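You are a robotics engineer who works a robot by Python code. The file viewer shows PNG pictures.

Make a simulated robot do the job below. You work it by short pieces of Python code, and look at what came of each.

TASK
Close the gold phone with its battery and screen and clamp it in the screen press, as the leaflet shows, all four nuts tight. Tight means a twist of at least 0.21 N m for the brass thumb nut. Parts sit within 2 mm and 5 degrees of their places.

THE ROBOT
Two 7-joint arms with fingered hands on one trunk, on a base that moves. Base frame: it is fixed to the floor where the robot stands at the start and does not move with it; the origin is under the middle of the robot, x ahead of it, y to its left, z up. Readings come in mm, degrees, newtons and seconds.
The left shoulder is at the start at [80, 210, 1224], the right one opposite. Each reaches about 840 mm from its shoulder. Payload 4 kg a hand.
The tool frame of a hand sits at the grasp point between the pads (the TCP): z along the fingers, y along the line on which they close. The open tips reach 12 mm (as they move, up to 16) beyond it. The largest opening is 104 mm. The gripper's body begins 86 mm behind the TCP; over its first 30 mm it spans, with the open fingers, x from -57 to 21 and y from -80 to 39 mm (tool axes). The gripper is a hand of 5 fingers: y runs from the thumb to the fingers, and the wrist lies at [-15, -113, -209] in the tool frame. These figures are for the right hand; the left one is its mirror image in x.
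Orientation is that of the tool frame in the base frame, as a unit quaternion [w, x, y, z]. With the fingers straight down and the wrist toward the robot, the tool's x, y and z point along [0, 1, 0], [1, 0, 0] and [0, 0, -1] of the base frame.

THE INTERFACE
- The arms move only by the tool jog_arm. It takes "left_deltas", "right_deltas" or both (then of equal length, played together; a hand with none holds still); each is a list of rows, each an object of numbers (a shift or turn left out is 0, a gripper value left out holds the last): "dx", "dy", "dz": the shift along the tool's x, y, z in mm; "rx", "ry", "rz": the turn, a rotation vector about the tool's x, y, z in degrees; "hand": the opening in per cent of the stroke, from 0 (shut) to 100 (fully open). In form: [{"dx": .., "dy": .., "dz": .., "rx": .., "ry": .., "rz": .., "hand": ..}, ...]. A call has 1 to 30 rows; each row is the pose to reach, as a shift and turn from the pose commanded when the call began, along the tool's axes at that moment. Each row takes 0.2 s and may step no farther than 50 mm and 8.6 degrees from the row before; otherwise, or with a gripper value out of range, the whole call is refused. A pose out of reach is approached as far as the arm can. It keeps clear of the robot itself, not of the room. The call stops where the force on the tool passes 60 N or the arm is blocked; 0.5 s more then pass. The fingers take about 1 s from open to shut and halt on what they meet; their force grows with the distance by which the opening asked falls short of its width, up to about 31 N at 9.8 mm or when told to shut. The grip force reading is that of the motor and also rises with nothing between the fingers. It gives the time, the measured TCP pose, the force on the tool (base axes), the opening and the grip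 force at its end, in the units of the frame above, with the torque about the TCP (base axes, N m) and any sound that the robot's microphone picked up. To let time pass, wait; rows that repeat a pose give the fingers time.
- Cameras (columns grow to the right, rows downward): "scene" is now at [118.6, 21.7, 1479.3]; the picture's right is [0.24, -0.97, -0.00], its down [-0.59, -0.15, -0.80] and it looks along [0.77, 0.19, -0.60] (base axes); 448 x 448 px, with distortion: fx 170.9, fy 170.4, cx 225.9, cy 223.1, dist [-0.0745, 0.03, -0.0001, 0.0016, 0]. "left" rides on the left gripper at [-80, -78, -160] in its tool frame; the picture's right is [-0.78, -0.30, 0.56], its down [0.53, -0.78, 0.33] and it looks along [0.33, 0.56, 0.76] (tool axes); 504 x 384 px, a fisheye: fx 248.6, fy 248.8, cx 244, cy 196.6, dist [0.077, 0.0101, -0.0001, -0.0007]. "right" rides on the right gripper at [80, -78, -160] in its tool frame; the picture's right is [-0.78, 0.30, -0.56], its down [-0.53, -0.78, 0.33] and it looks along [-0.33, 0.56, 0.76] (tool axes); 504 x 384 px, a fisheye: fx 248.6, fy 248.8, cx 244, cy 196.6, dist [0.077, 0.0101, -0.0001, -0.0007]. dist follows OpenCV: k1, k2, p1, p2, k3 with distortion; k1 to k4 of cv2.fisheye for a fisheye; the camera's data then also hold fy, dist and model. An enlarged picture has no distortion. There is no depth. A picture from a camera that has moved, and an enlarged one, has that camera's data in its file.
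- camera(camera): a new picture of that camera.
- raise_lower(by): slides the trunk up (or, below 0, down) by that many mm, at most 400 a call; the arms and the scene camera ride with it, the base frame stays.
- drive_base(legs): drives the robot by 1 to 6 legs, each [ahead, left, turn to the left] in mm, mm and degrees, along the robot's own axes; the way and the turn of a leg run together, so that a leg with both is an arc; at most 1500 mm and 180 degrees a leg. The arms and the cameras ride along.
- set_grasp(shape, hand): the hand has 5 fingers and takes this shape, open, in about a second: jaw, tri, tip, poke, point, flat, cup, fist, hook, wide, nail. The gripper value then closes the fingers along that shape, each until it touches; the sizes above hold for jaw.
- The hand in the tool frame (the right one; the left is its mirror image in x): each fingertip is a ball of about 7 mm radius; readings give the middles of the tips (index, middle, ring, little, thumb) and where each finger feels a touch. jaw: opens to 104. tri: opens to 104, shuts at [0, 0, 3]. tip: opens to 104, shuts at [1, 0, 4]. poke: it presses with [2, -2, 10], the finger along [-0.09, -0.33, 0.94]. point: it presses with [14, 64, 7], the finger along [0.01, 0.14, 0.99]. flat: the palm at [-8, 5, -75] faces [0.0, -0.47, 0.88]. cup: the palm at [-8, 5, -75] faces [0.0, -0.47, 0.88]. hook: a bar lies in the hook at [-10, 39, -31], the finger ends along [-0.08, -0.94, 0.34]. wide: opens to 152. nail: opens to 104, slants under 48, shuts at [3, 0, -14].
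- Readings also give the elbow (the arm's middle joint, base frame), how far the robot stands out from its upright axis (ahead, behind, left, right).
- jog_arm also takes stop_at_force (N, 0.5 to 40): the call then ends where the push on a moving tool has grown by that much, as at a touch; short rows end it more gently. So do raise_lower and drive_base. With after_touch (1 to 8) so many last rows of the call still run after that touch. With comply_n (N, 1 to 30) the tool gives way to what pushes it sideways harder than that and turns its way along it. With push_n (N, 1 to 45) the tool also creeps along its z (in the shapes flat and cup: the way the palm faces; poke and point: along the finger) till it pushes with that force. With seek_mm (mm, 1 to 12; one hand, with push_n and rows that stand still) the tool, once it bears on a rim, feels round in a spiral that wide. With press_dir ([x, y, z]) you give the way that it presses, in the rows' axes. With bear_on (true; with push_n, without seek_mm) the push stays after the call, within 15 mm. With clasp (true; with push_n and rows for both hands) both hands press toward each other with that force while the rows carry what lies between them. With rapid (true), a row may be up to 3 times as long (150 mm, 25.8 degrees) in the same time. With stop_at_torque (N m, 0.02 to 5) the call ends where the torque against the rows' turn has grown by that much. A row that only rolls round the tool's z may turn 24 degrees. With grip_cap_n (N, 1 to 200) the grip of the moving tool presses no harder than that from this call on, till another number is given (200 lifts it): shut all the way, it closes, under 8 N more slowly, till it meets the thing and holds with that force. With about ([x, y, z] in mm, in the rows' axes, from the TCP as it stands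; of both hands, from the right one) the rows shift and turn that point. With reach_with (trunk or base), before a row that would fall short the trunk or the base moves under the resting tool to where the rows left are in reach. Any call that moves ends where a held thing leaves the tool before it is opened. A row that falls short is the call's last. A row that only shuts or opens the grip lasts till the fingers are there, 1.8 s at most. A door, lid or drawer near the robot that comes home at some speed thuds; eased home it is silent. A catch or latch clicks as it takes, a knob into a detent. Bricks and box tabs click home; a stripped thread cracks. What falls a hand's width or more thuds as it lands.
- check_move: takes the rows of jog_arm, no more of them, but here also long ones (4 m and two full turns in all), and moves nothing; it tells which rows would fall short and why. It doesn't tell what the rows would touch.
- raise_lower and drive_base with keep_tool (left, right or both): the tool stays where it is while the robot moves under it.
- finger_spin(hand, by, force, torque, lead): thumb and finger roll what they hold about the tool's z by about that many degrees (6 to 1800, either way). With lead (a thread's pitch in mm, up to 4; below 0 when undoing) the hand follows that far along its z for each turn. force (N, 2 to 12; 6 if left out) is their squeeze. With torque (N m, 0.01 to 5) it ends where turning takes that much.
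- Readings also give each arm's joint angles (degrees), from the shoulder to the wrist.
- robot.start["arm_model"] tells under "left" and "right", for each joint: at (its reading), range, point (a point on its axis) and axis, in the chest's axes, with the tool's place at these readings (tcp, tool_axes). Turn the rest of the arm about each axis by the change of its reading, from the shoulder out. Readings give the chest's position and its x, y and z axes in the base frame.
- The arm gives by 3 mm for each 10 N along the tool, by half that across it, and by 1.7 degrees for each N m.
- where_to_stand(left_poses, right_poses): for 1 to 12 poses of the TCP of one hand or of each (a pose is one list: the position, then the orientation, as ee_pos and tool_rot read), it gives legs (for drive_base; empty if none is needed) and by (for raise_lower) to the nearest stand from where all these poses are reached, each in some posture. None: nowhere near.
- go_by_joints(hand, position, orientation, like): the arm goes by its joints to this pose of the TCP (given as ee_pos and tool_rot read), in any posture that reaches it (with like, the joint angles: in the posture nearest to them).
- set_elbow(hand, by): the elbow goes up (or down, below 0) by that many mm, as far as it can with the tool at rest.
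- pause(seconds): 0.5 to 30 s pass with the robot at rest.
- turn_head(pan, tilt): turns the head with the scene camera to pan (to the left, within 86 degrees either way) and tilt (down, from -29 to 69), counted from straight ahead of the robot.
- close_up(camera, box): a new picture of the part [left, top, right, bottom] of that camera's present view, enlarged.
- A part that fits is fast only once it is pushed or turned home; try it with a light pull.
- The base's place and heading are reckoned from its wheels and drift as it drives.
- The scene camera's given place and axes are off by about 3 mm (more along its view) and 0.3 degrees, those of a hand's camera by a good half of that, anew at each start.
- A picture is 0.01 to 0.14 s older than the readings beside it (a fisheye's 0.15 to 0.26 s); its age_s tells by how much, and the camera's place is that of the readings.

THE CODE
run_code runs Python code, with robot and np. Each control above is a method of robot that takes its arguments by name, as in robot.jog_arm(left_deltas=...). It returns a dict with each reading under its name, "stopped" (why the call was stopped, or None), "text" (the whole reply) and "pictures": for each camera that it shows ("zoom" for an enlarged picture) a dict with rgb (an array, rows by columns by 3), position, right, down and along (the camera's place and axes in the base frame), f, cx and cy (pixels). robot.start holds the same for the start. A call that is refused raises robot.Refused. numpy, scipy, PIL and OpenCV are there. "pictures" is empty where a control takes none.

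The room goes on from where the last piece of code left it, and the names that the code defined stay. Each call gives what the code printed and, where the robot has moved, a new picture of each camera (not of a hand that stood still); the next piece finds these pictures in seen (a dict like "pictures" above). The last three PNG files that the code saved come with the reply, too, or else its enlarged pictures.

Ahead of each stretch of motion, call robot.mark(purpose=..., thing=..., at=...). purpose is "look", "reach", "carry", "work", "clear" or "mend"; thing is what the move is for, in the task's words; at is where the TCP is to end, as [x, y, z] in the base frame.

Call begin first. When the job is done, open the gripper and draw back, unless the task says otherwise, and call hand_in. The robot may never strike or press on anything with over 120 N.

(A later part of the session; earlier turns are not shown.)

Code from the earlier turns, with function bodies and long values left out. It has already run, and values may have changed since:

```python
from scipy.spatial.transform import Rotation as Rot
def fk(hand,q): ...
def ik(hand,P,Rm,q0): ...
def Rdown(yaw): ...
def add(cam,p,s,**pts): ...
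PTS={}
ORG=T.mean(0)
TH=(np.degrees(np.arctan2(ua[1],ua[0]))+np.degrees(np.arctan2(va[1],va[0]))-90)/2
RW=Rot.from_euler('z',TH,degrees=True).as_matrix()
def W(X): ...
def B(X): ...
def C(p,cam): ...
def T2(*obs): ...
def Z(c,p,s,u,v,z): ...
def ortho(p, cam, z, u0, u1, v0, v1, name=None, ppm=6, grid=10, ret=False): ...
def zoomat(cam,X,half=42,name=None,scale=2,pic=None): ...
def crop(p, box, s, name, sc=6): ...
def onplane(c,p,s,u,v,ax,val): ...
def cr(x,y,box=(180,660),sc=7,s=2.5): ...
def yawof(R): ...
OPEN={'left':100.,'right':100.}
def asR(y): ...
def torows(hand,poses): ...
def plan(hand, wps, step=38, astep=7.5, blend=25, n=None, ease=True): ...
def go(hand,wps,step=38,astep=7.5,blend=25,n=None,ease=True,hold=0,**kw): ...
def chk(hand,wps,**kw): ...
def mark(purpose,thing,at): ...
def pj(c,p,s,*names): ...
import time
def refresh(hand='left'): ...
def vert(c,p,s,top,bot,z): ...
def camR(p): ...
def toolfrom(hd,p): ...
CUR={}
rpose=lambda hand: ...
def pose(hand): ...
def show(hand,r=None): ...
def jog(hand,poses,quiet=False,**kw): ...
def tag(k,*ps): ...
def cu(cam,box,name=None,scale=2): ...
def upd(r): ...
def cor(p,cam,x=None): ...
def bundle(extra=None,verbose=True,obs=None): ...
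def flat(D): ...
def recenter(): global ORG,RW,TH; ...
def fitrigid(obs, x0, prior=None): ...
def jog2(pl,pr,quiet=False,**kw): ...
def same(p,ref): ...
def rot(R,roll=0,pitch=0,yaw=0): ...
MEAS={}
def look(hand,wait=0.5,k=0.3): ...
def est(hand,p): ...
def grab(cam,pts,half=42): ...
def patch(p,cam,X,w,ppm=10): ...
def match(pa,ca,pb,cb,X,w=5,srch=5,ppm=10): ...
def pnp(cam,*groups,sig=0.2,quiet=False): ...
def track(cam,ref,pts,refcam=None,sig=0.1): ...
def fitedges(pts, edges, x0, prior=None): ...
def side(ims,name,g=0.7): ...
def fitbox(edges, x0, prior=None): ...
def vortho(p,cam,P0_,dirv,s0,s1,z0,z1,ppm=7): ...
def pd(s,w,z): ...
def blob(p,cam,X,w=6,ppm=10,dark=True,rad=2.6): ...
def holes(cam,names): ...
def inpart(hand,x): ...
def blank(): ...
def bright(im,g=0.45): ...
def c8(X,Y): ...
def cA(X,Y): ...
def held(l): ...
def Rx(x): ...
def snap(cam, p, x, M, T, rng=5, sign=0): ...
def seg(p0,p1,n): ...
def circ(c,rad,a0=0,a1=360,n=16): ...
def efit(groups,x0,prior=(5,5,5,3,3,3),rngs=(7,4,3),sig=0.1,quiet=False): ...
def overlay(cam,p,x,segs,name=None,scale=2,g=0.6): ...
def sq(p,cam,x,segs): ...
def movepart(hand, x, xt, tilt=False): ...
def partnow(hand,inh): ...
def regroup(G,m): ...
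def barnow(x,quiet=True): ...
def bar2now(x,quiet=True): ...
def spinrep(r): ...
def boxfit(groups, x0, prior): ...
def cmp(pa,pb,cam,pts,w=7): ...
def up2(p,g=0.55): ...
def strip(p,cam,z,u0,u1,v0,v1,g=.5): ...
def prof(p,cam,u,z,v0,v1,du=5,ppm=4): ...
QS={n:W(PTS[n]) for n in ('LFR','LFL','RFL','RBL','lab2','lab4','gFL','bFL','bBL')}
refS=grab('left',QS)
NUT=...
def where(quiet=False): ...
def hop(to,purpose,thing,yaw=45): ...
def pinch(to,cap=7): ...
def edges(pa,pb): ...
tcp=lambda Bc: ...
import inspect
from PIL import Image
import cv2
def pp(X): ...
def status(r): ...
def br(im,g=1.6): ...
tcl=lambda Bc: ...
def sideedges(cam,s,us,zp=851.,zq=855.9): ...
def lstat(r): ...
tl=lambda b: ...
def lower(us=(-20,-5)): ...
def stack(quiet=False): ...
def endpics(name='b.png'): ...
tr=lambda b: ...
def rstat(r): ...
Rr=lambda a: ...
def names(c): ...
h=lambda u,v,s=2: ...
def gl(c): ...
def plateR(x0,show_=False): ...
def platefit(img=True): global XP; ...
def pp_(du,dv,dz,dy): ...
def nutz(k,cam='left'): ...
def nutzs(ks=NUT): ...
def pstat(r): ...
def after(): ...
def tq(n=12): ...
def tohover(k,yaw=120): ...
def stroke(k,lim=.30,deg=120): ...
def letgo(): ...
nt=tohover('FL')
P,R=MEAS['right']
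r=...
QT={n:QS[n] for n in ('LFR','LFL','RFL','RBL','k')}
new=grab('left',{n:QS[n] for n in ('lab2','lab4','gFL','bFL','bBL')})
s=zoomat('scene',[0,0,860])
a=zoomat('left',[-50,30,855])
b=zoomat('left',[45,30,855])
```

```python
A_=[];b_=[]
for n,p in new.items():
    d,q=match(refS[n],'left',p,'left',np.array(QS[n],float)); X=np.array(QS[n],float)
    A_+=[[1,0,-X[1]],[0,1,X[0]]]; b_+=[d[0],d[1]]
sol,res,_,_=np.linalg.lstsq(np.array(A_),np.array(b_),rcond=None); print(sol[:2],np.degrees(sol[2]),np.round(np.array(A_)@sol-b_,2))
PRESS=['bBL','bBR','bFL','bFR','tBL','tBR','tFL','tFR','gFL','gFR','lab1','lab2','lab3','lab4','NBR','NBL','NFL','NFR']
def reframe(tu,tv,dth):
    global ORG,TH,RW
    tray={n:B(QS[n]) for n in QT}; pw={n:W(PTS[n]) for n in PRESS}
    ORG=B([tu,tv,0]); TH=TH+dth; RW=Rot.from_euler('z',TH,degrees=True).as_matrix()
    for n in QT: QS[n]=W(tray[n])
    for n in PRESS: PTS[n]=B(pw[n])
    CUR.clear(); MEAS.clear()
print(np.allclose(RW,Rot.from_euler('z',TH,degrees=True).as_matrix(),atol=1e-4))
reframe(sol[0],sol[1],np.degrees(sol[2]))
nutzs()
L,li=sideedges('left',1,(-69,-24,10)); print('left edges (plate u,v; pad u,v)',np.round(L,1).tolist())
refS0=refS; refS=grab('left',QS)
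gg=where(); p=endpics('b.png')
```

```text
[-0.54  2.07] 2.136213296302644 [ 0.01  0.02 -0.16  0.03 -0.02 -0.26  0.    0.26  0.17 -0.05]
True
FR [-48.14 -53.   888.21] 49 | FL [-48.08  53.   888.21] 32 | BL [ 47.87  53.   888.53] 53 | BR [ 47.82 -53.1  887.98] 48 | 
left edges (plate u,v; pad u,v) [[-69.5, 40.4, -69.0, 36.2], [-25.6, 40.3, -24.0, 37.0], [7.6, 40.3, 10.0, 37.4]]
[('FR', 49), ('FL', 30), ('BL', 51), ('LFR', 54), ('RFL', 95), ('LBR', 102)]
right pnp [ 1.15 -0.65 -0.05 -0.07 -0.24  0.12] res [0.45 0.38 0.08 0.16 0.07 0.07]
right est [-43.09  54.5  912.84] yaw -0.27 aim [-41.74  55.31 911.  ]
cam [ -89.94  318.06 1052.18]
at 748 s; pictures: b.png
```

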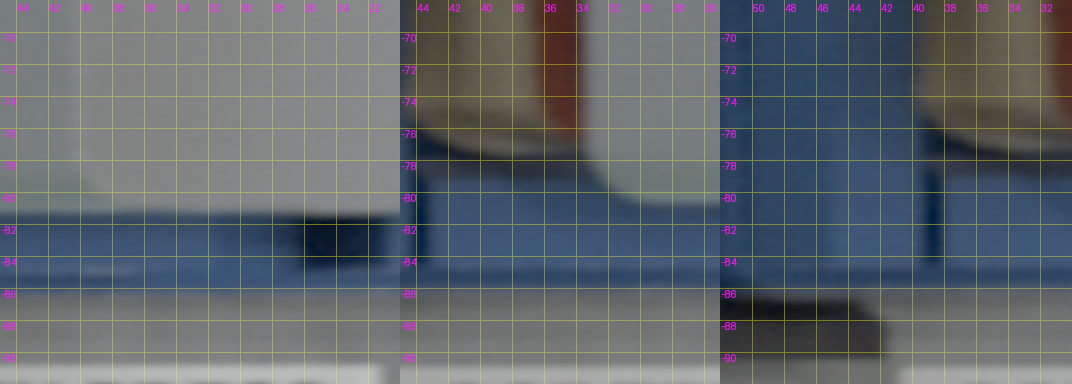

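```python
for k,z in (('FR',888.4),('FL',888.3),('BL',888.5),('BR',888.05)): NUT[k][2]=z
def where(quiet=False):
    pts={k:v for k,v in NUT.items()}; pts.update({n:W(PTS[n]) for n in ('LFR','RFL','LBR','RBL','LFL')})
    for it in range(2):
        g=grab('right',pts) if it==0 else g; gs=[]; nm=[]
        for n,p in g.items():
            uv,q=blob(p,'right',pts[n],w=(14,5)[it],rad=2.7 if n in NUT else 2.6)
            if q>(24 if n in NUT else 50): gs.append((p,1,{tuple(pts[n]):uv})); nm.append((n,round(q)))
        pnp('right',*gs,rp=.25,quiet=(it==0))
    print(nm); est('right',gs[0][0]); CUR['right']=MEAS['right']; return g
gg=where(); P,R=MEAS['right']; N=NUT['FL']; OPEN['right']=40
mark('work','nut',[N[0],N[1],886.6])
r=go('right',[(np.r_[N[:2],906],Rdown(70),40),(np.r_[N[:2],887.8],Rdown(100),38)],step=12,astep=8.3,blend=4,hold=2)
time.sleep(.3); gg=where(); P,R=MEAS['right']; print('nut in tool',R.T@(N-P))
def pinch2(k,zoff=-1.7,cap=26):
    P,R=MEAS['right']; nt=R.T@(NUT[k]-P); d=nt-[0.1,0,zoff]; d=np.sign(d)*np.maximum(np.abs(d)-0.25,0); Pt=P+R@d
    r=jog('right',[(Pt,R,33),(Pt,R,33),(Pt,R,0),(Pt,R,0),(Pt,R,0)],grip_cap_n=cap)
    time.sleep(.3); c0=CUR['right']; gg=where(); P,R=MEAS['right']; CUR['right']=c0
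    print('nut in tool',R.T@(NUT[k]-P),'touch',[np.round(P+R@np.array(t),1) for t in r.get('right_touch',[]) if t],'F',np.array(r['right_mean force'])@RW); return r
r=pinch2('FL')
a=zoomat('left',[-48,53,882]); b=zoomat('right',[-48,53,884]); Image.fromarray(np.hstack([br(a['rgb']),br(b['rgb'])])).save('a.png')
```

```text
right pnp [ 0.96 -0.66 -0.07 -0.07 -0.21  0.12] res [0.43 0.49 0.11 0.13 0.08 0.08]
[('FR', 45), ('FL', 30), ('BL', 55), ('LFR', 50), ('RFL', 99), ('LBR', 106)]
right est [-43.1   54.58 912.81] yaw -0.27 aim [-43.09  54.5  912.84]
right read [-48.04  52.74 887.3 ] yaw 99.91 [0. 0.] gap 39.6 grip 0.1 F [ 0.18  0.58 -0.7 ] T [0.   0.01 0.  ] t 751.7
   right_mean force: [0.17, -0.19, 0.02]
   right_fingertips: [[-0.2, 26.8, 4.6], [-8.3, -3.7, -47.1], [-24.9, -6.8, -54.2], [-36.0, -8.0, -62.1], [-0.1, -27.0, 3.5]]
right pnp [ 0.91 -0.47  1.06  0.09 -0.18 -0.  ] res [0.34 0.17 0.08 0.02 0.15 0.15]
[('FR', 30), ('BL', 51), ('LFR', 106), ('RFL', 57), ('LBR', 106), ('LFL', 86)]
right est [-48.39  52.28 886.99] yaw 100.00 aim [-48.05  53.   887.8 ]
nut in tool [-0.46  0.64 -1.31]
right read [-52.15  52.09 884.8 ] yaw 100.24 [-0.37 -0.18] gap 23.9 grip 26.1 F [-6.43 -1.5   0.6 ] T [-0.01  0.03  0.12] t 753.8
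   right_mean force: [-1.96, -1.44, 0.0]
   right_fingertips: [[-0.2, 16.9, 3.2], [-8.0, -3.8, -56.3], [-24.9, -5.9, -63.5], [-35.7, -5.8, -69.1], [-0.7, -18.0, 1.5]]
   right_touch: [[0.1, 13.5, 3.3], -, -, -, [-1.9, -12.3, 2.2]]
right pnp [ 2.23 -0.21 -0.68 -0.03 -0.16 -0.04] res [0.35 0.18 0.04 0.06 0.1  0.1 ]
[('FR', 33), ('BL', 52), ('LFR', 106), ('RFL', 60), ('LBR', 104), ('LFL', 93)]
right est [-52.24  51.92 886.86] yaw 100.28 aim [-48.15  52.72 886.85]
nut in tool [-4.31  0.31 -1.47] touch [array([-54.8,  65.2, 883.5]), array([-48.2,  40.1, 884.7])] F [-2.4  -0.42  0.  ]
at 754 s; pictures: scene, right, a.png
```

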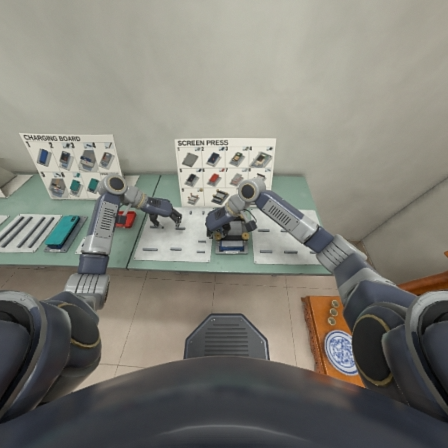

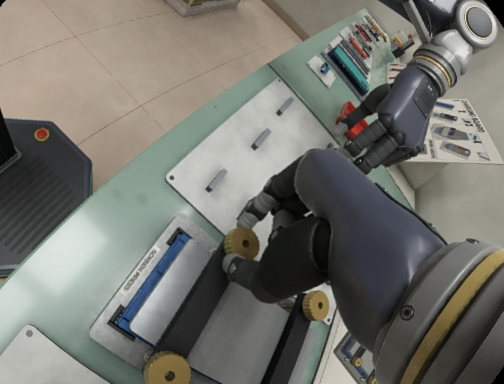

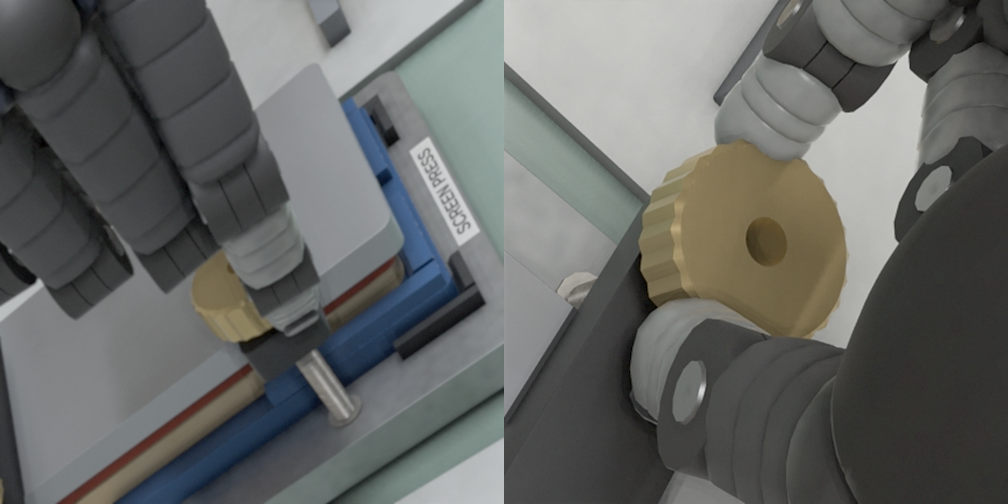

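```python
P,R=CUR['right']
mark('mend','nut',[-48,53,887])
r=jog('right',[(P,R,40),(P+[0,0,6],R,45),(P+[0,0,12],R,55)])
c0=CUR['right']
r=upd(robot.set_grasp(shape='tri',hand='right')); show('right',r); OPEN['right']=100
time.sleep(.3); gg=where(); track('left',refS,QS); nutzs()
```

```text
right read [-49.65  51.97 897.8 ] yaw 100.02 [-0.15 -0.21] gap 56.3 grip 0.0 F [ 0.9  -0.44 -0.3 ] T [0.01 0.02 0.  ] t 757.2
   right_fingertips: [[-0.7, 34.6, 4.9], [-7.7, -3.2, -47.4], [-25.1, -7.4, -56.2], [-36.9, -7.9, -62.0], [0.5, -36.8, 3.4]]
right read [-49.6   51.84 897.8 ] yaw 100.13 [-0.03 -0.23] gap 99.2 grip 0.0 F [0.72 0.09 0.6 ] T [ 0.   -0.04 -0.01] t 758.1
   right_fingertips: [[9.8, 57.6, 3.5], [-8.5, 52.7, 4.3], [-25.1, -7.4, -56.2], [-36.9, -7.9, -62.0], [0.6, -58.9, 1.8]]
right pnp [ 2.45  1.16 -0.9  -0.02 -0.07 -0.03] res [0.4  0.3  0.11 0.07 0.03 0.08 0.09]
[('FR', 31), ('FL', 26), ('BL', 51), ('LFR', 99), ('RFL', 59), ('LBR', 100), ('LFL', 93)]
right est [-49.27  51.1  898.54] yaw 100.02 aim [-48.15  52.72 898.85]
[('LFR', 1.0), ('LFL', 1.0), ('RFL', 1.0), ('RBL', 1.0), ('lab2', 1.0), ('lab4', 0.99), ('gFL', 0.99), ('bFL', 0.69), ('bBL', 0.98), ('k', 0.94)]
left pnp [-0.97 -0.64 -0.9   0.02  0.01  0.01] res [0.03 0.03 0.04 0.06 0.02 0.02 0.14 0.04 0.63]
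left est [ -1.   252.4  893.08] yaw -82.08 aim [  0.07 252.43 893.5 ]
FR [-44.82 -53.   890.99] 7 | FL [-49.98  53.   888.64] 19 | BL [ 47.82  53.   888.59] 49 | BR [ 49.19 -53.1  887.23] 16 |
at 758 s; pictures: scene, right, 3732_zoom.png, 3734_zoom.png, 3736_zoom.png
```

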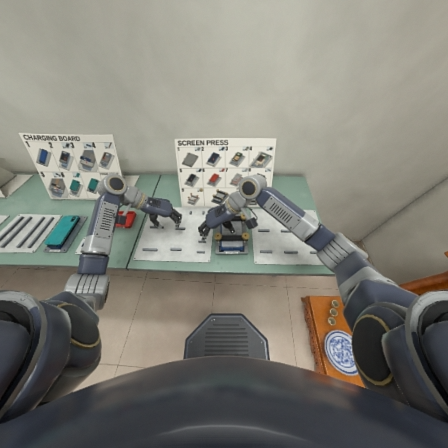

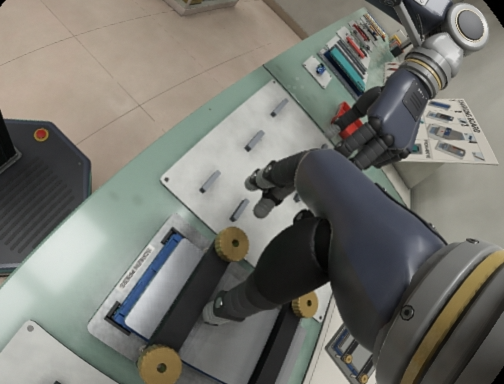

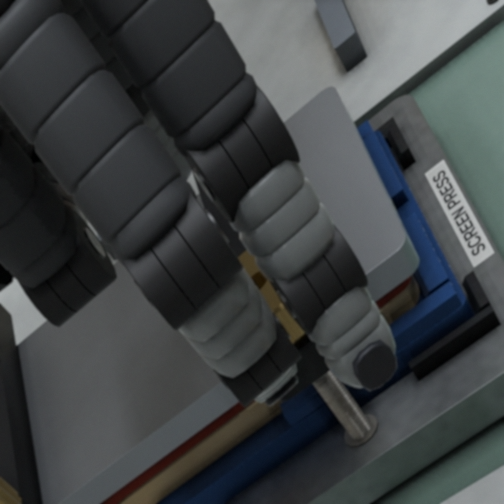

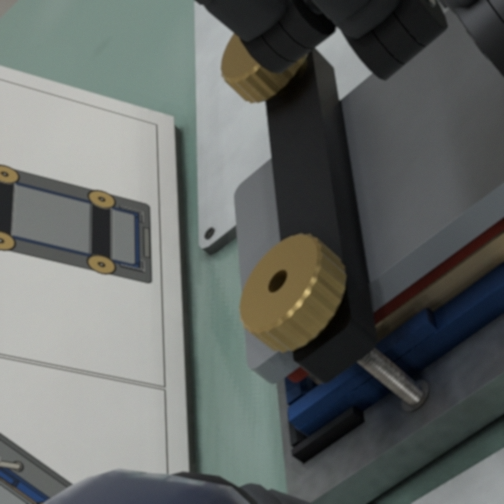

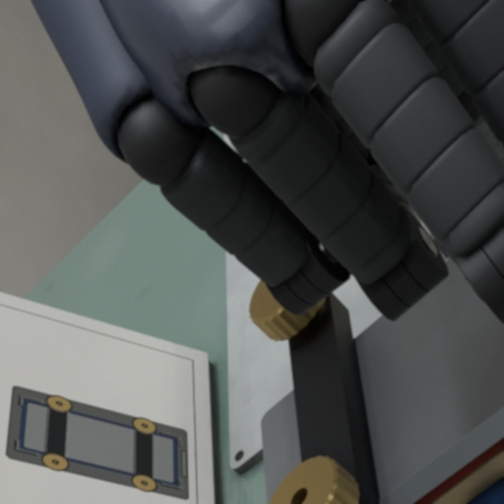

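```python
P,R=MEAS['right']; N=NUT['FL']; Rt=Rdown(100)
Pt=N-Rt@np.array([0,.9,-1.5])
mark('work','nut',Pt)
r=go('right',[(Pt+[0,0,.3],Rt,36)],n=4,hold=2)
time.sleep(.3); gg=where(); P,R=MEAS['right']; print('nut in tool',R.T@(N-P))
def pinch3(k,zoff=-1.5,cap=200):
    P,R=MEAS['right']; nt=R.T@(NUT[k]-P); d=nt-[0,.9,zoff]; d=np.sign(d)*np.maximum(np.abs(d)-0.3,0); Pt=P+R@d
    r=jog('right',[(Pt,R,33),(Pt,R,0),(Pt,R,0),(Pt,R,0)],grip_cap_n=cap)
    time.sleep(.3); c0=CUR['right']; gg=where(); P,R=MEAS['right']; CUR['right']=c0
    print('nut in tool',R.T@(NUT[k]-P),'touch',[np.round(P+R@np.array(t),1) for t in r.get('right_touch',[]) if t],'F',np.array(r['right_mean force'])@RW); return r
r=pinch3('FL')
a=zoomat('left',[-48,53,882]); b=zoomat('right',[-48,53,884]); Image.fromarray(np.hstack([br(a['rgb']),br(b['rgb'])])).save('a.png')
```

```text
right read [-45.98  52.61 884.6 ] yaw 100.02 [0.26 0.19] gap 36.4 grip 0.2 F [ 0.89  0.23 -0.7 ] T [ 0.01 -0.   -0.03] t 759.8
   right_mean force: [-0.09, 0.13, -0.1]
   right_fingertips: [[9.4, 25.8, 4.0], [-9.1, 25.1, 3.5], [-25.1, -7.4, -56.2], [-36.9, -7.9, -62.0], [0.0, -27.1, 3.4]]
right pnp [ 1.43  1.36 -0.54 -0.02 -0.15 -0.03] res [0.34 0.23 0.01 0.03 0.12 0.1 ]
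[('FR', 32), ('BL', 52), ('LFR', 97), ('RFL', 61), ('LBR', 117), ('LFL', 96)]
right est [-47.23  52.17 887.16] yaw 100.02 aim [-47.89  52.11 887.1 ]
nut in tool [ 0.65  0.96 -1.14]
right read [-46.12  52.79 884.4 ] yaw 99.91 [0.28 0.31] gap 17.2 grip 31.1 F [ 2.73 -0.57  0.4 ] T [ 0.05  0.02 -0.08] t 761.5
   right_mean force: [0.54, 0.53, 0.15]
   right_fingertips: [[9.1, 15.7, 3.8], [-9.1, 15.5, 3.4], [-24.8, -6.9, -61.1], [-35.6, -6.8, -66.0], [0.7, -17.9, 2.9]]
   right_touch: [[8.0, 12.7, 3.4], [-6.1, 11.8, 3.0], -, -, [0.1, -13.0, 2.9]]
right pnp [ 0.77 -0.42 -0.27 -0.05 -0.14  0.01] res [0.38 0.19 0.07 0.03 0.11 0.05]
[('FR', 32), ('BL', 47), ('LFR', 103), ('RFL', 60), ('LBR', 99), ('LFL', 93)]
right est [-47.16  52.21 886.74] yaw 99.90 aim [-47.58  52.11 887.1 ]
nut in tool [ 0.73  0.93 -1.57] touch [array([-57.2,  63.4, 883.3]), array([-43.2,  64.9, 883.8]), array([-45. ,  39.4, 883.8])] F [0.72 0.24 0.15]
at 761 s; pictures: scene, right, a.png
```

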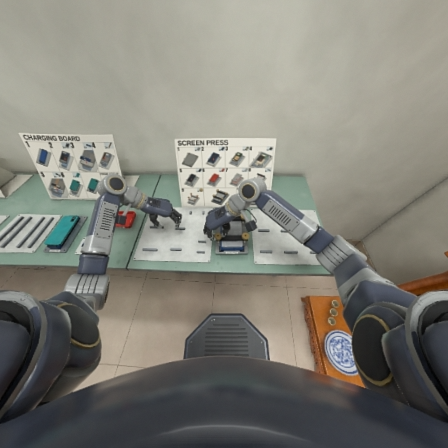

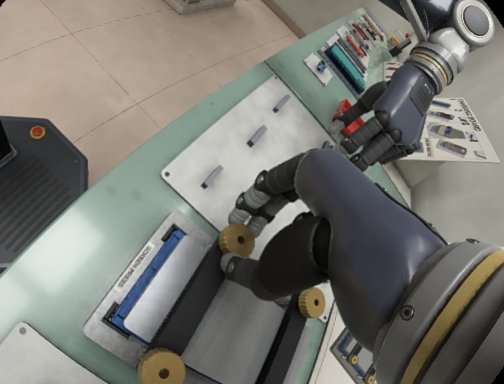

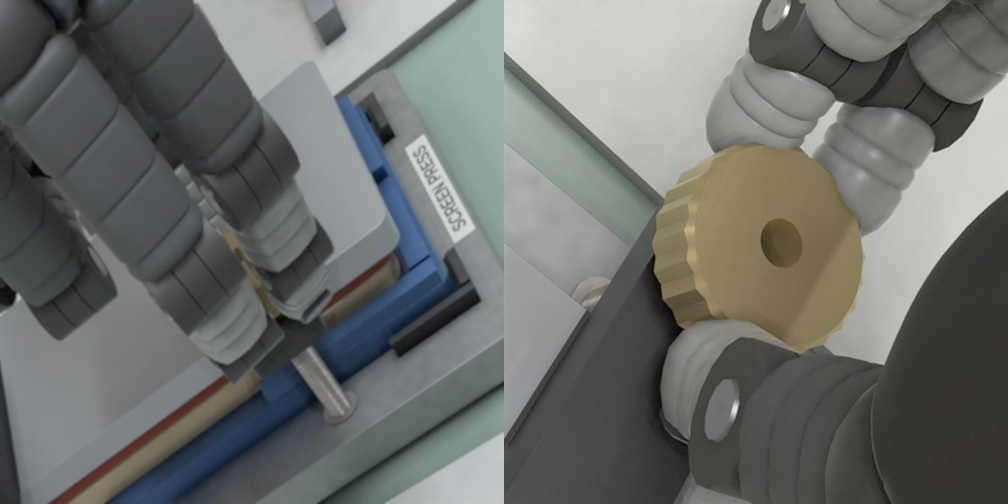

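```python
def turn(k,deg=90,lim=.30):
    P,R=CUR['right']; y0=yawof(R); N=np.r_[NUT[k][:2],P[2]]
    ds=list(np.arange(5,deg,8))+[deg]
    r=jog('right',[(N+rot(np.eye(3),yaw=-d)@(P-N),rot(R,yaw=-d),0) for d in ds],stop_at_torque=lim)
    print('turned %.0f'%(y0-yawof(rpose('right')[1])),r['stopped'],[l for l in r['text'].split('\n') if 'sound' in l or 'heard' in l]); return r
r=turn('FL')
time.sleep(.3); track('left',refS,QS); nutzs()
```

```text
right read [-37.7   51.08 891.  ] yaw 24.98 [1.22 0.39] gap 0.7 grip 30.8 F [ 9.47  2.68 -0.8 ] T [ 0.04 -0.04  0.01] t 765.4
   right_fingertips: [[9.7, 7.6, 3.8], [-9.5, -3.0, -1.0], [-25.4, -3.7, -65.7], [-37.5, -5.3, -70.6], [1.9, 20.4, -10.7]]
   right_touch: [[7.7, 5.0, 2.0], [-5.7, -7.2, 4.2], -, -, -]
   stopped in row 11 (right hand): the held thing left the tool; the commanded pose is now the measured one
turned 75 stopped in row 11 (right hand): the held thing left the tool; the commanded pose is now the measured one []
[('LFR', 1.0), ('LFL', 1.0), ('RFL', 1.0), ('RBL', 1.0), ('lab2', 1.0), ('lab4', 0.99), ('gFL', 0.99), ('bFL', 0.99), ('bBL', 0.95), ('k', 0.98)]
left pnp [-0.25 -0.   -0.27 -0.09 -0.03 -0.06] res [0.72 0.36 1.02 0.87 0.32 1.   1.38 1.51 1.34 0.71]
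left est [ -0.71 253.54 892.82] yaw -81.98 aim [ -0.97 254.17 892.5 ]
FR [-52.95 -53.   888.16] 13 | FL [-49.78  53.   888.21] 35 | BL [ 47.1   53.   887.66] 50 | BR [ 48.55 -53.1  887.27] 49 |
at 766 s; pictures: scene, right, 3776_zoom.png, 3778_zoom.png, 3780_zoom.png
```

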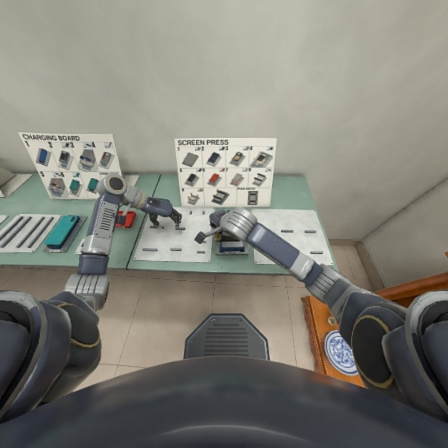

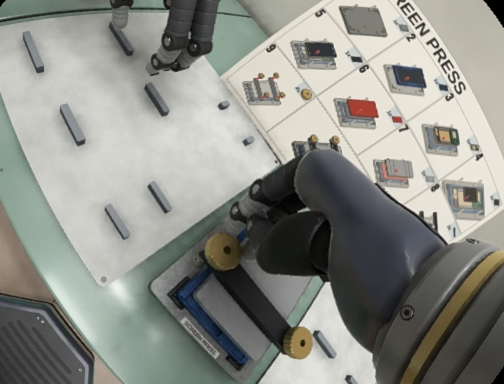

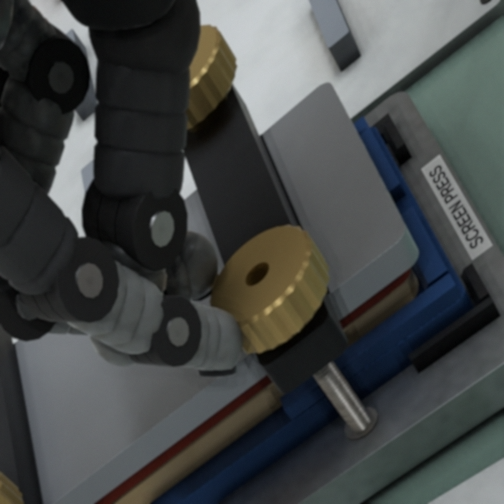

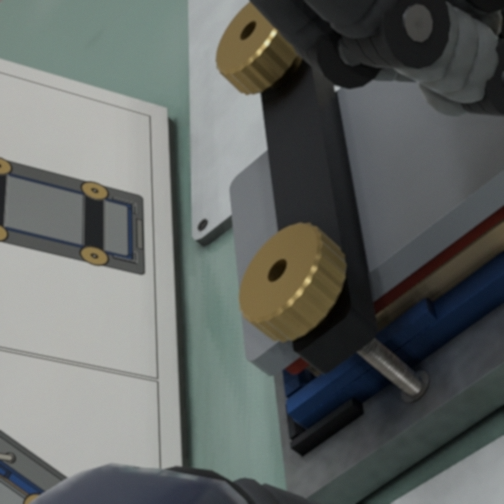

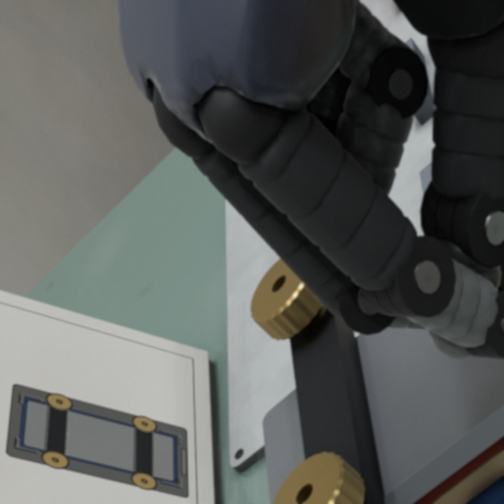

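```python
mark('mend','nut',[-44,54,912])
r=upd(robot.jog_arm(right_deltas=[{'dy':4,'dz':-2},{'dy':6,'dz':-10},{'dy':4,'dz':-18},{'dy':0,'dz':-21,'hand':40},{'dy':-4,'dz':-21,'hand':40},{'dy':-4,'dz':-21,'hand':40}])); CUR.pop('right',None); OPEN['right']=40; show('right',r)
def refit():
    global refS
    time.sleep(.3); track('left',{n:refS[n] for n in QT},QT_())
    new=grab('left',{n:QS[n] for n in ('lab2','lab4','gFL','bFL','bBL')}); A_=[];b_=[]
    for n,p in new.items():
        d,q=match(refS[n],'left',p,'left',np.array(QS[n],float)); X=np.array(QS[n],float)
        if q>.8: A_+=[[1,0,-X[1]],[0,1,X[0]]]; b_+=[d[0],d[1]]
    sol=np.linalg.lstsq(np.array(A_),np.array(b_),rcond=None)[0]; print('press moved',sol[:2],np.degrees(sol[2]),np.round(np.array(A_)@sol-b_,2))
    if np.abs(sol[:2]).max()>.25 or abs(np.degrees(sol[2]))>.15:
        reframe(sol[0],sol[1],np.degrees(sol[2])); refS=grab('left',QS)
QT_=lambda: {n:QS[n] for n in QT}
refit(); nutzs(); gg=where()
L,li=sideedges('left',1,(-69,-24,10)); print('left edges (plate u,v; pad u,v)',np.round(L,1).tolist())
Image.fromarray(np.hstack([br(li[1]['rgb']),br(li[0]['rgb'])])).save('a.png')
```

```text
right read [-44.94  48.86 910.8 ] yaw 25.59 [0.97 0.32] gap 41.6 grip 0.1 F [ 0.36 -0.62 -0.5 ] T [0.   0.01 0.01] t 767.8
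   right_fingertips: [[7.9, 27.4, 4.2], [-8.8, 28.7, 3.4], [-24.9, -6.8, -56.7], [-36.7, -8.2, -62.0], [0.8, -29.0, 3.4]]
[('LFR', 1.0), ('LFL', 1.0), ('RFL', 1.0), ('RBL', 1.0), ('k', 0.99)]
left pnp [-1.09  0.25  0.89  0.01 -0.03  0.01] res [0.04 0.02 0.05 0.03 0.04]
left est [ -1.01 252.52 893.18] yaw -82.08 aim [ -0.74 252.83 892.7 ]
press moved [-1.44  0.54] 0.7476303908417845 [ 0.03 -0.08  0.01 -0.03  0.01  0.12  0.08  0.03 -0.13 -0.03]
FR [-48.06 -53.   888.2 ] 44 | FL [-48.19  53.   888.27] 34 | BL [ 47.93  53.   888.59] 52 | BR [ 53.08 -53.1  885.65] 16 | 
right pnp [1.15 0.3  1.52 0.07 0.07 0.01] res [0.06 0.07]
[('FR', 57), ('FL', 35)]
right est [-43.    47.72 910.06] yaw 24.77 aim [-42.86  48.88 910.8 ]
left edges (plate u,v; pad u,v) [[-69.4, 40.3, -69.0, 36.2], [-25.5, 40.4, -24.0, 37.0], [7.7, 40.4, 10.0, 37.4]]
at 768 s; pictures: scene, right, a.png
```

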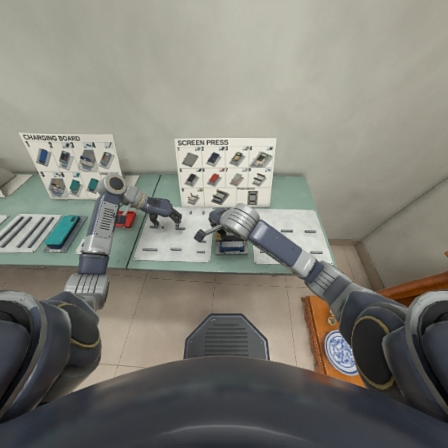

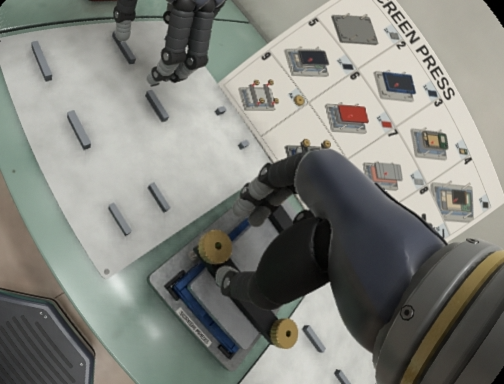

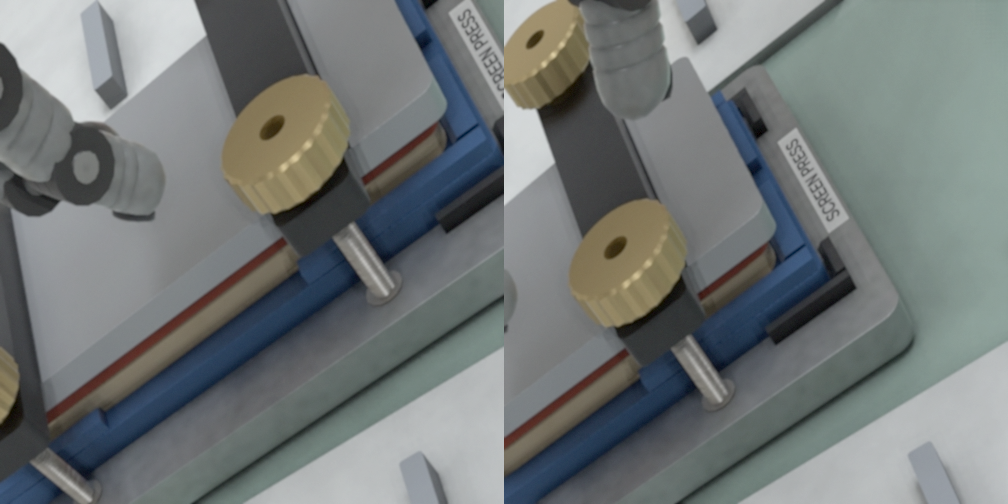

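```python
P,R=rpose('right'); CUR['right']=(P,R); N=NUT['FL']; Rt=Rdown(85)
OFF=np.array([-2.5,.9,-1.5]); Pt=N-Rt@OFF
mark('work','nut',Pt)
r=go('right',[(np.r_[Pt[:2],906],Rdown(65),40),(Pt+[0,0,.8],Rt,38)],step=12,astep=8.3,blend=4,hold=2)
time.sleep(.3); gg=where(); P,R=MEAS['right']; print('nut in tool',R.T@(N-P))
def pinch3(k,off=OFF,cap=22):
    P,R=MEAS['right']; nt=R.T@(NUT[k]-P); d=nt-off; d=np.sign(d)*np.maximum(np.abs(d)-0.3,0); Pt=P+R@d
    r=jog('right',[(Pt,R,35),(Pt,R,0),(Pt,R,0)],grip_cap_n=cap); return rep(k,r)
def rep(k,r):
    time.sleep(.25); c0=CUR.get('right'); pts={k:NUT[k]}; p=grab('right',pts)[k]
    P,R=rpose('right'); F=np.array(r.get('right_mean force',r['right_force']))@RW@R
    print('  Tz %.2f'%r['right_wrist_torque'][2],'F tool',np.round(F,1),'tips x',[r['right_fingertips'][i][0] for i in (0,1,4)],'touch',[t for t in r.get('right_touch',[]) if t])
    full=robot.camera(camera='right')['pictures']['right']
    z=cu('right',[196,202,276,282]); REP.append(z['rgb']); Image.fromarray(np.hstack([br(i,1.3) for i in REP[-3:]])).save('a.png')
    return r
REP=[]
r=pinch3('FL')
```

```text
right read [-49.01  52.03 887.4 ] yaw 84.81 [ 0.3  -0.21] gap 40.6 grip 0.0 F [-0.66  0.68 -0.1 ] T [ 0.    0.01 -0.01] t 770.1
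   right_mean force: [0.53, 0.43, -0.08]
   right_fingertips: [[9.6, 27.3, 4.0], [-8.8, 28.7, 3.4], [-24.9, -6.8, -56.7], [-36.7, -8.2, -62.0], [0.5, -27.9, 3.4]]
right pnp [ 0.68 -0.25 -0.75  0.03 -0.01 -0.07] res [0.05 0.03 0.02]
[('LFR', 98), ('RFL', 90), ('LFL', 88)]
right est [-49.94  51.18 887.03] yaw 84.86 aim [-50.62  52.32 887.6 ]
nut in tool [-1.73  1.98 -1.27]
right read [-50.83  53.07 885.4 ] yaw 84.81 [ 0.19 -0.17] gap 17.8 grip 21.6 F [-3.26  0.43  0.2 ] T [ 0.   -0.01  0.05] t 772.3
   right_mean force: [-1.61, -1.48, 0.18]
   right_fingertips: [[8.7, 13.7, 3.9], [-8.9, 18.2, 4.5], [-23.8, -6.6, -62.1], [-36.4, -7.9, -69.0], [1.3, -16.7, 2.9]]
   right_touch: [[5.4, 10.7, 3.9], [-7.8, 14.1, 4.3], -, -, [0.6, -11.4, 3.0]]
  Tz 0.05 F tool [ 2.  -0.8 -0.2] tips x [8.7, -8.9, 1.3] touch [[5.4, 10.7, 3.9], [-7.8, 14.1, 4.3], [0.6, -11.4, 3.0]]
at 772 s; pictures: scene, right, a.png
```

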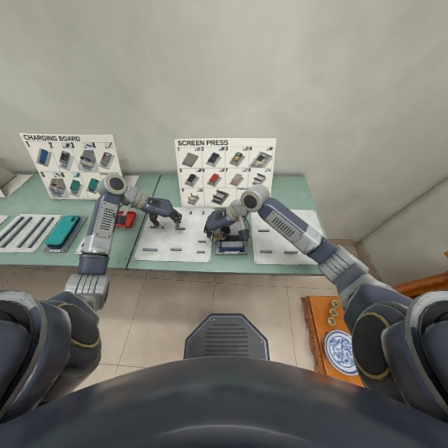

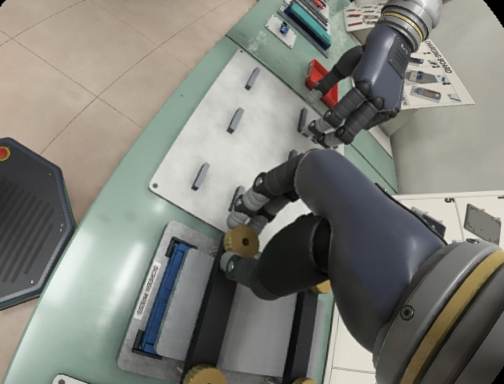

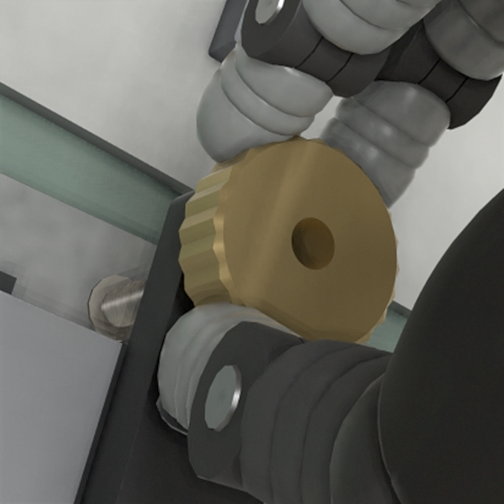

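```python
def step(k,deg,dx=0.,n=2,hold=2):
    P,R=CUR['right']; N=np.r_[NUT[k][:2],P[2]]; ps=[]
    for i in range(1,n+1):
        Q=rot(np.eye(3),yaw=-deg*i/n); ps.append((N+Q@(P+R@[dx*i/n,0,0]-N),Q@R,0))
    r=jog('right',ps+[ps[-1]]*hold,quiet=True); print('yaw %.1f'%yawof(rpose('right')[1]),'gap',r['right_finger_gap'],r['stopped']); return rep(k,r)
r=step('FL',12,-1.5)
```

```text
yaw 73.5 gap 16.3 None
  Tz 0.11 F tool [ 6.  -3.   0.1] tips x [8.5, -7.4, -1.9] touch [[5.5, 11.2, 4.1], [-7.1, 14.1, 4.6], [-3.0, -13.1, 3.0]]
at 773 s; pictures: scene, right, a.png
```

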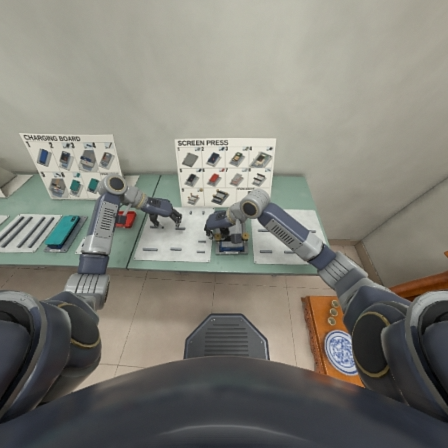

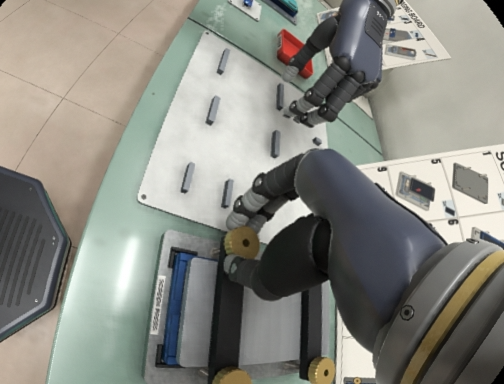

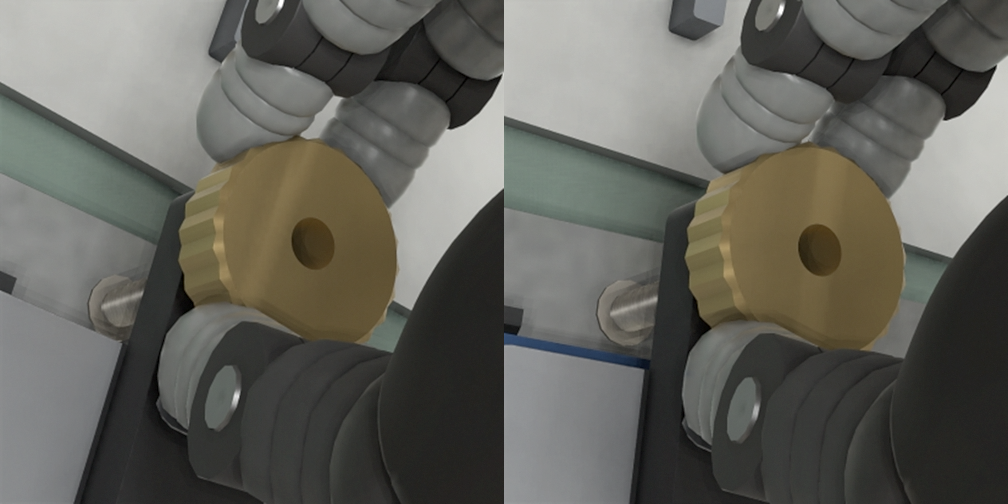

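```python
r=step('FL',10,0.3)
```

```text
yaw 63.6 gap 16.3 None
  Tz 0.19 F tool [ 6.1 -3.1  0.2] tips x [8.5, -7.4, -0.9] touch [[6.4, 11.3, 3.6], [-7.0, 14.0, 4.8], [-1.1, -13.4, 2.9]]
at 774 s; pictures: scene, right, a.png
```

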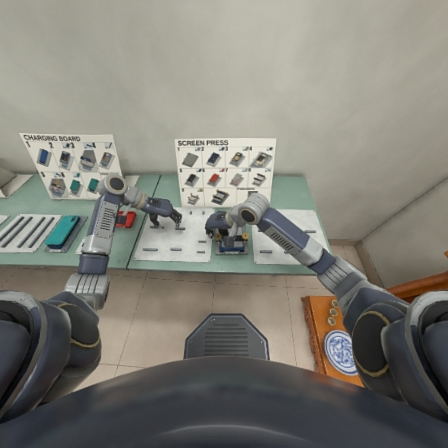

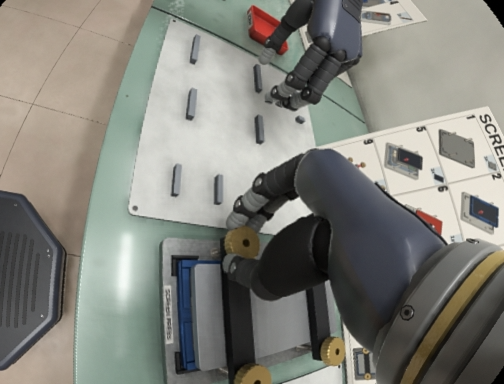

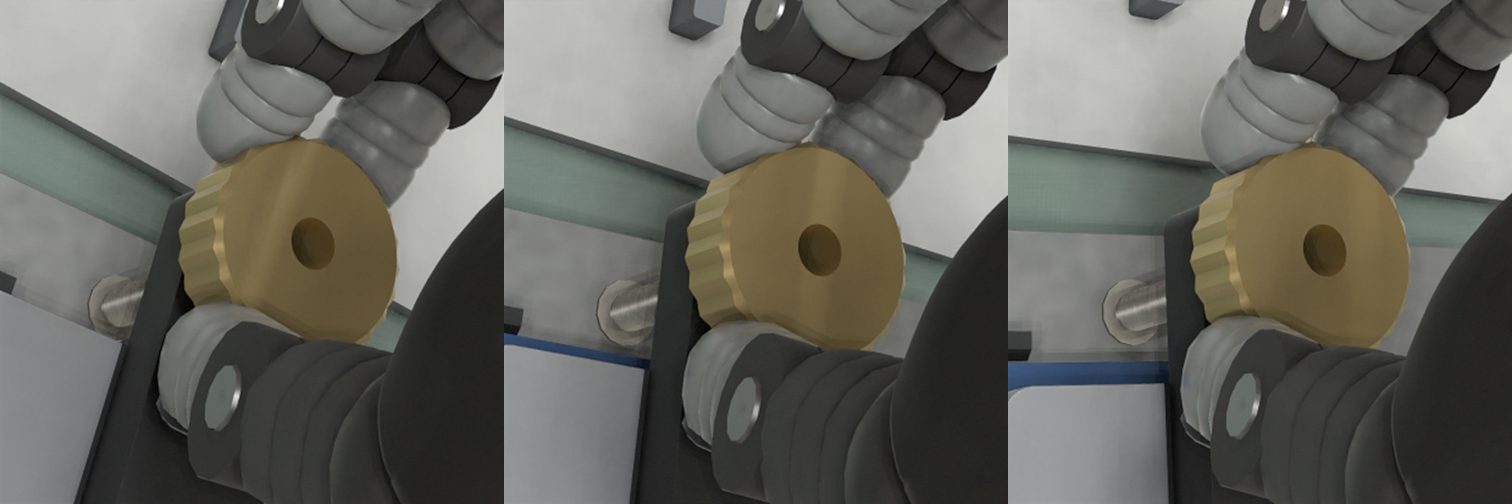

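```python
r=step('FL',20,0.3,n=3)
```

```text
yaw 43.3 gap 16.5 None
  Tz 0.27 F tool [ 4.1 -1.2 -0.1] tips x [8.5, -7.8, 0.1] touch [[6.5, 11.0, 3.1], [-8.4, 14.2, 3.5], [-0.4, -11.8, 2.7]]
at 775 s; pictures: scene, right, a.png
```

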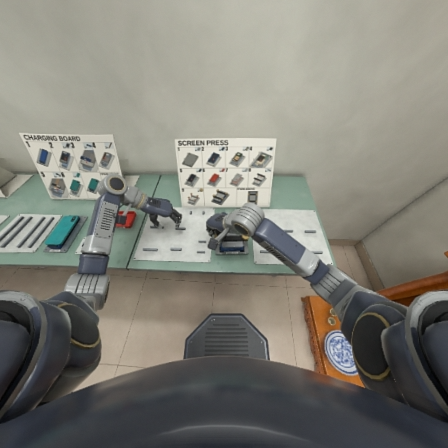

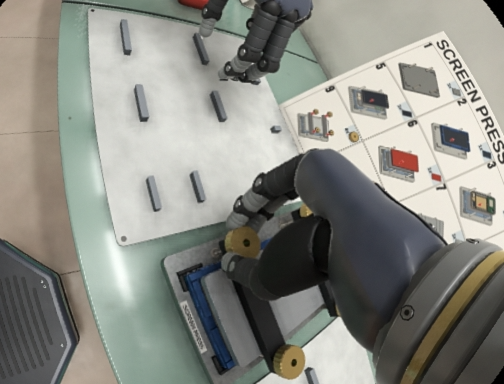

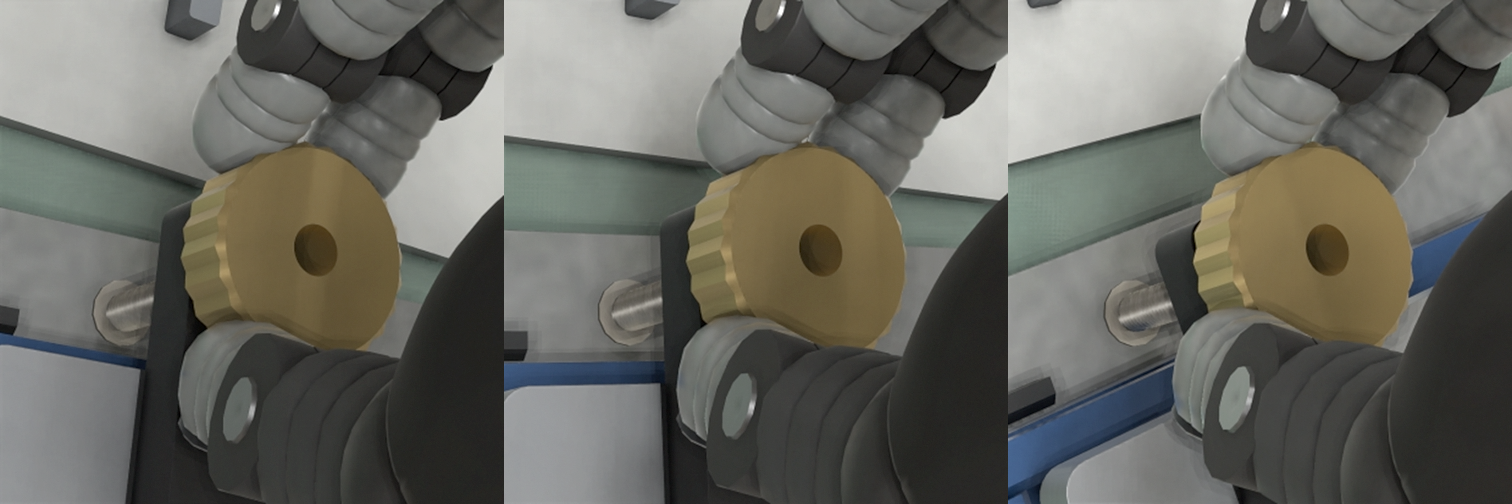

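```python
r=step('FL',12,0,n=2)
```

```text
yaw 31.4 gap 8.7 None
  Tz 0.07 F tool [9.5 8.1 0. ] tips x [8.4, -6.5, 10.8] touch [[-8.5, 10.6, 4.2]]
at 777 s; pictures: scene, right, a.png
```

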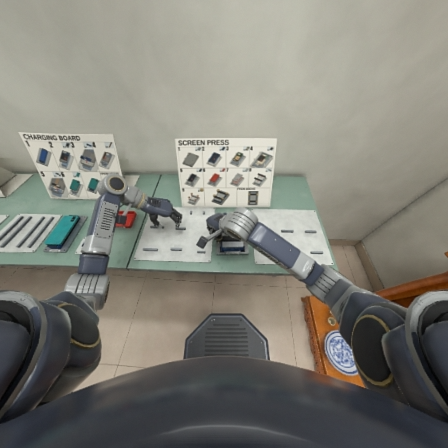

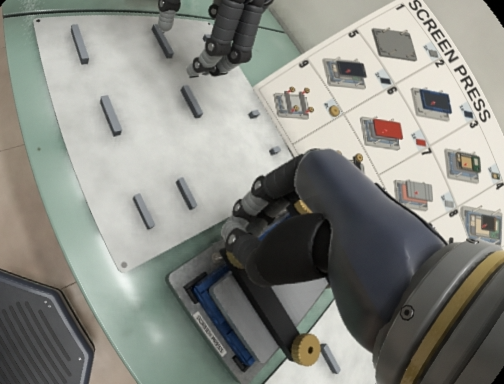

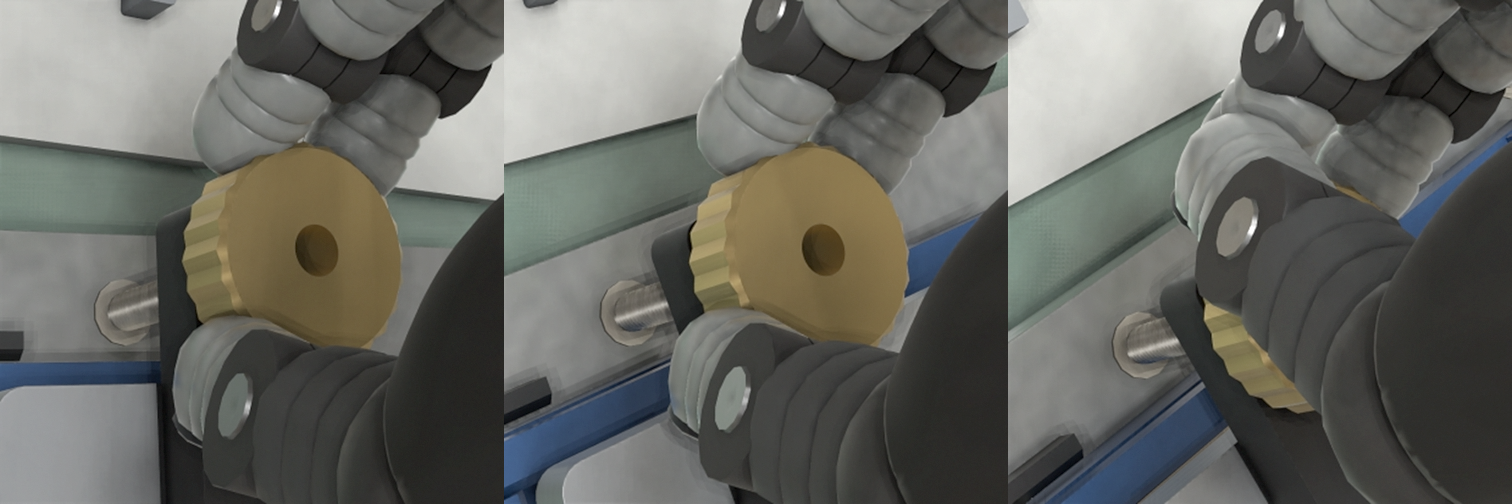

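```python
mark('clear','nut',[-48,53,910])
r=upd(robot.jog_arm(right_deltas=[{'dx':4,'dy':4,'dz':-2},{'dx':6,'dy':6,'dz':-10},{'dx':4,'dy':4,'dz':-18},{'dx':0,'dy':0,'dz':-23,'hand':40},{'dz':-24,'hand':40},{'dz':-24,'hand':40}])); CUR.pop('right',None); OPEN['right']=40; show('right',r)
refit(); nutzs()
L,li=sideedges('left',1,(-69,-24,10)); print('left edges (plate u,v; pad u,v)',np.round(L,1).tolist())
Image.fromarray(np.hstack([br(li[1]['rgb']),br(li[0]['rgb'])])).save('a.png')
```

```text
right read [-49.2   55.38 910.3 ] yaw 31.11 [-0.39 -0.42] gap 39.9 grip 0.0 F [-0.27  0.14  0.2 ] T [ 0.01  0.06 -0.01] t 778.4
   right_fingertips: [[8.2, 26.6, 4.4], [-8.1, 27.7, 3.8], [-25.1, -7.2, -57.7], [-35.5, -8.2, -61.8], [-0.2, -28.6, 3.0]]
[('LFR', 1.0), ('LFL', 1.0), ('RFL', 1.0), ('RBL', 1.0), ('k', 0.99)]
left pnp [-0.44 -0.37  0.61 -0.05  0.09 -0.03] res [0.03 0.02 0.01 0.07 0.1 ]
left est [  3.74 251.88 893.1 ] yaw -82.83 aim [  3.86 251.99 892.2 ]
press moved [-0.01  0.05] 0.02114374962613652 [ 0.01 -0.02 -0.02  0.03 -0.04 -0.02 -0.02  0.02  0.07 -0.01]
FR [-48.08 -53.   888.29] 47 | FL [-48.07  53.   888.15] 33 | BL [ 47.82  53.   888.47] 50 | BR [ 55.11 -53.1  886.73] 9 | 
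left edges (plate u,v; pad u,v) [[-69.4, 40.3, -69.0, 36.2], [-25.5, 40.5, -24.0, 37.0], [7.7, 40.5, 10.0, 37.6]]
at 778 s; pictures: scene, right, a.png
```

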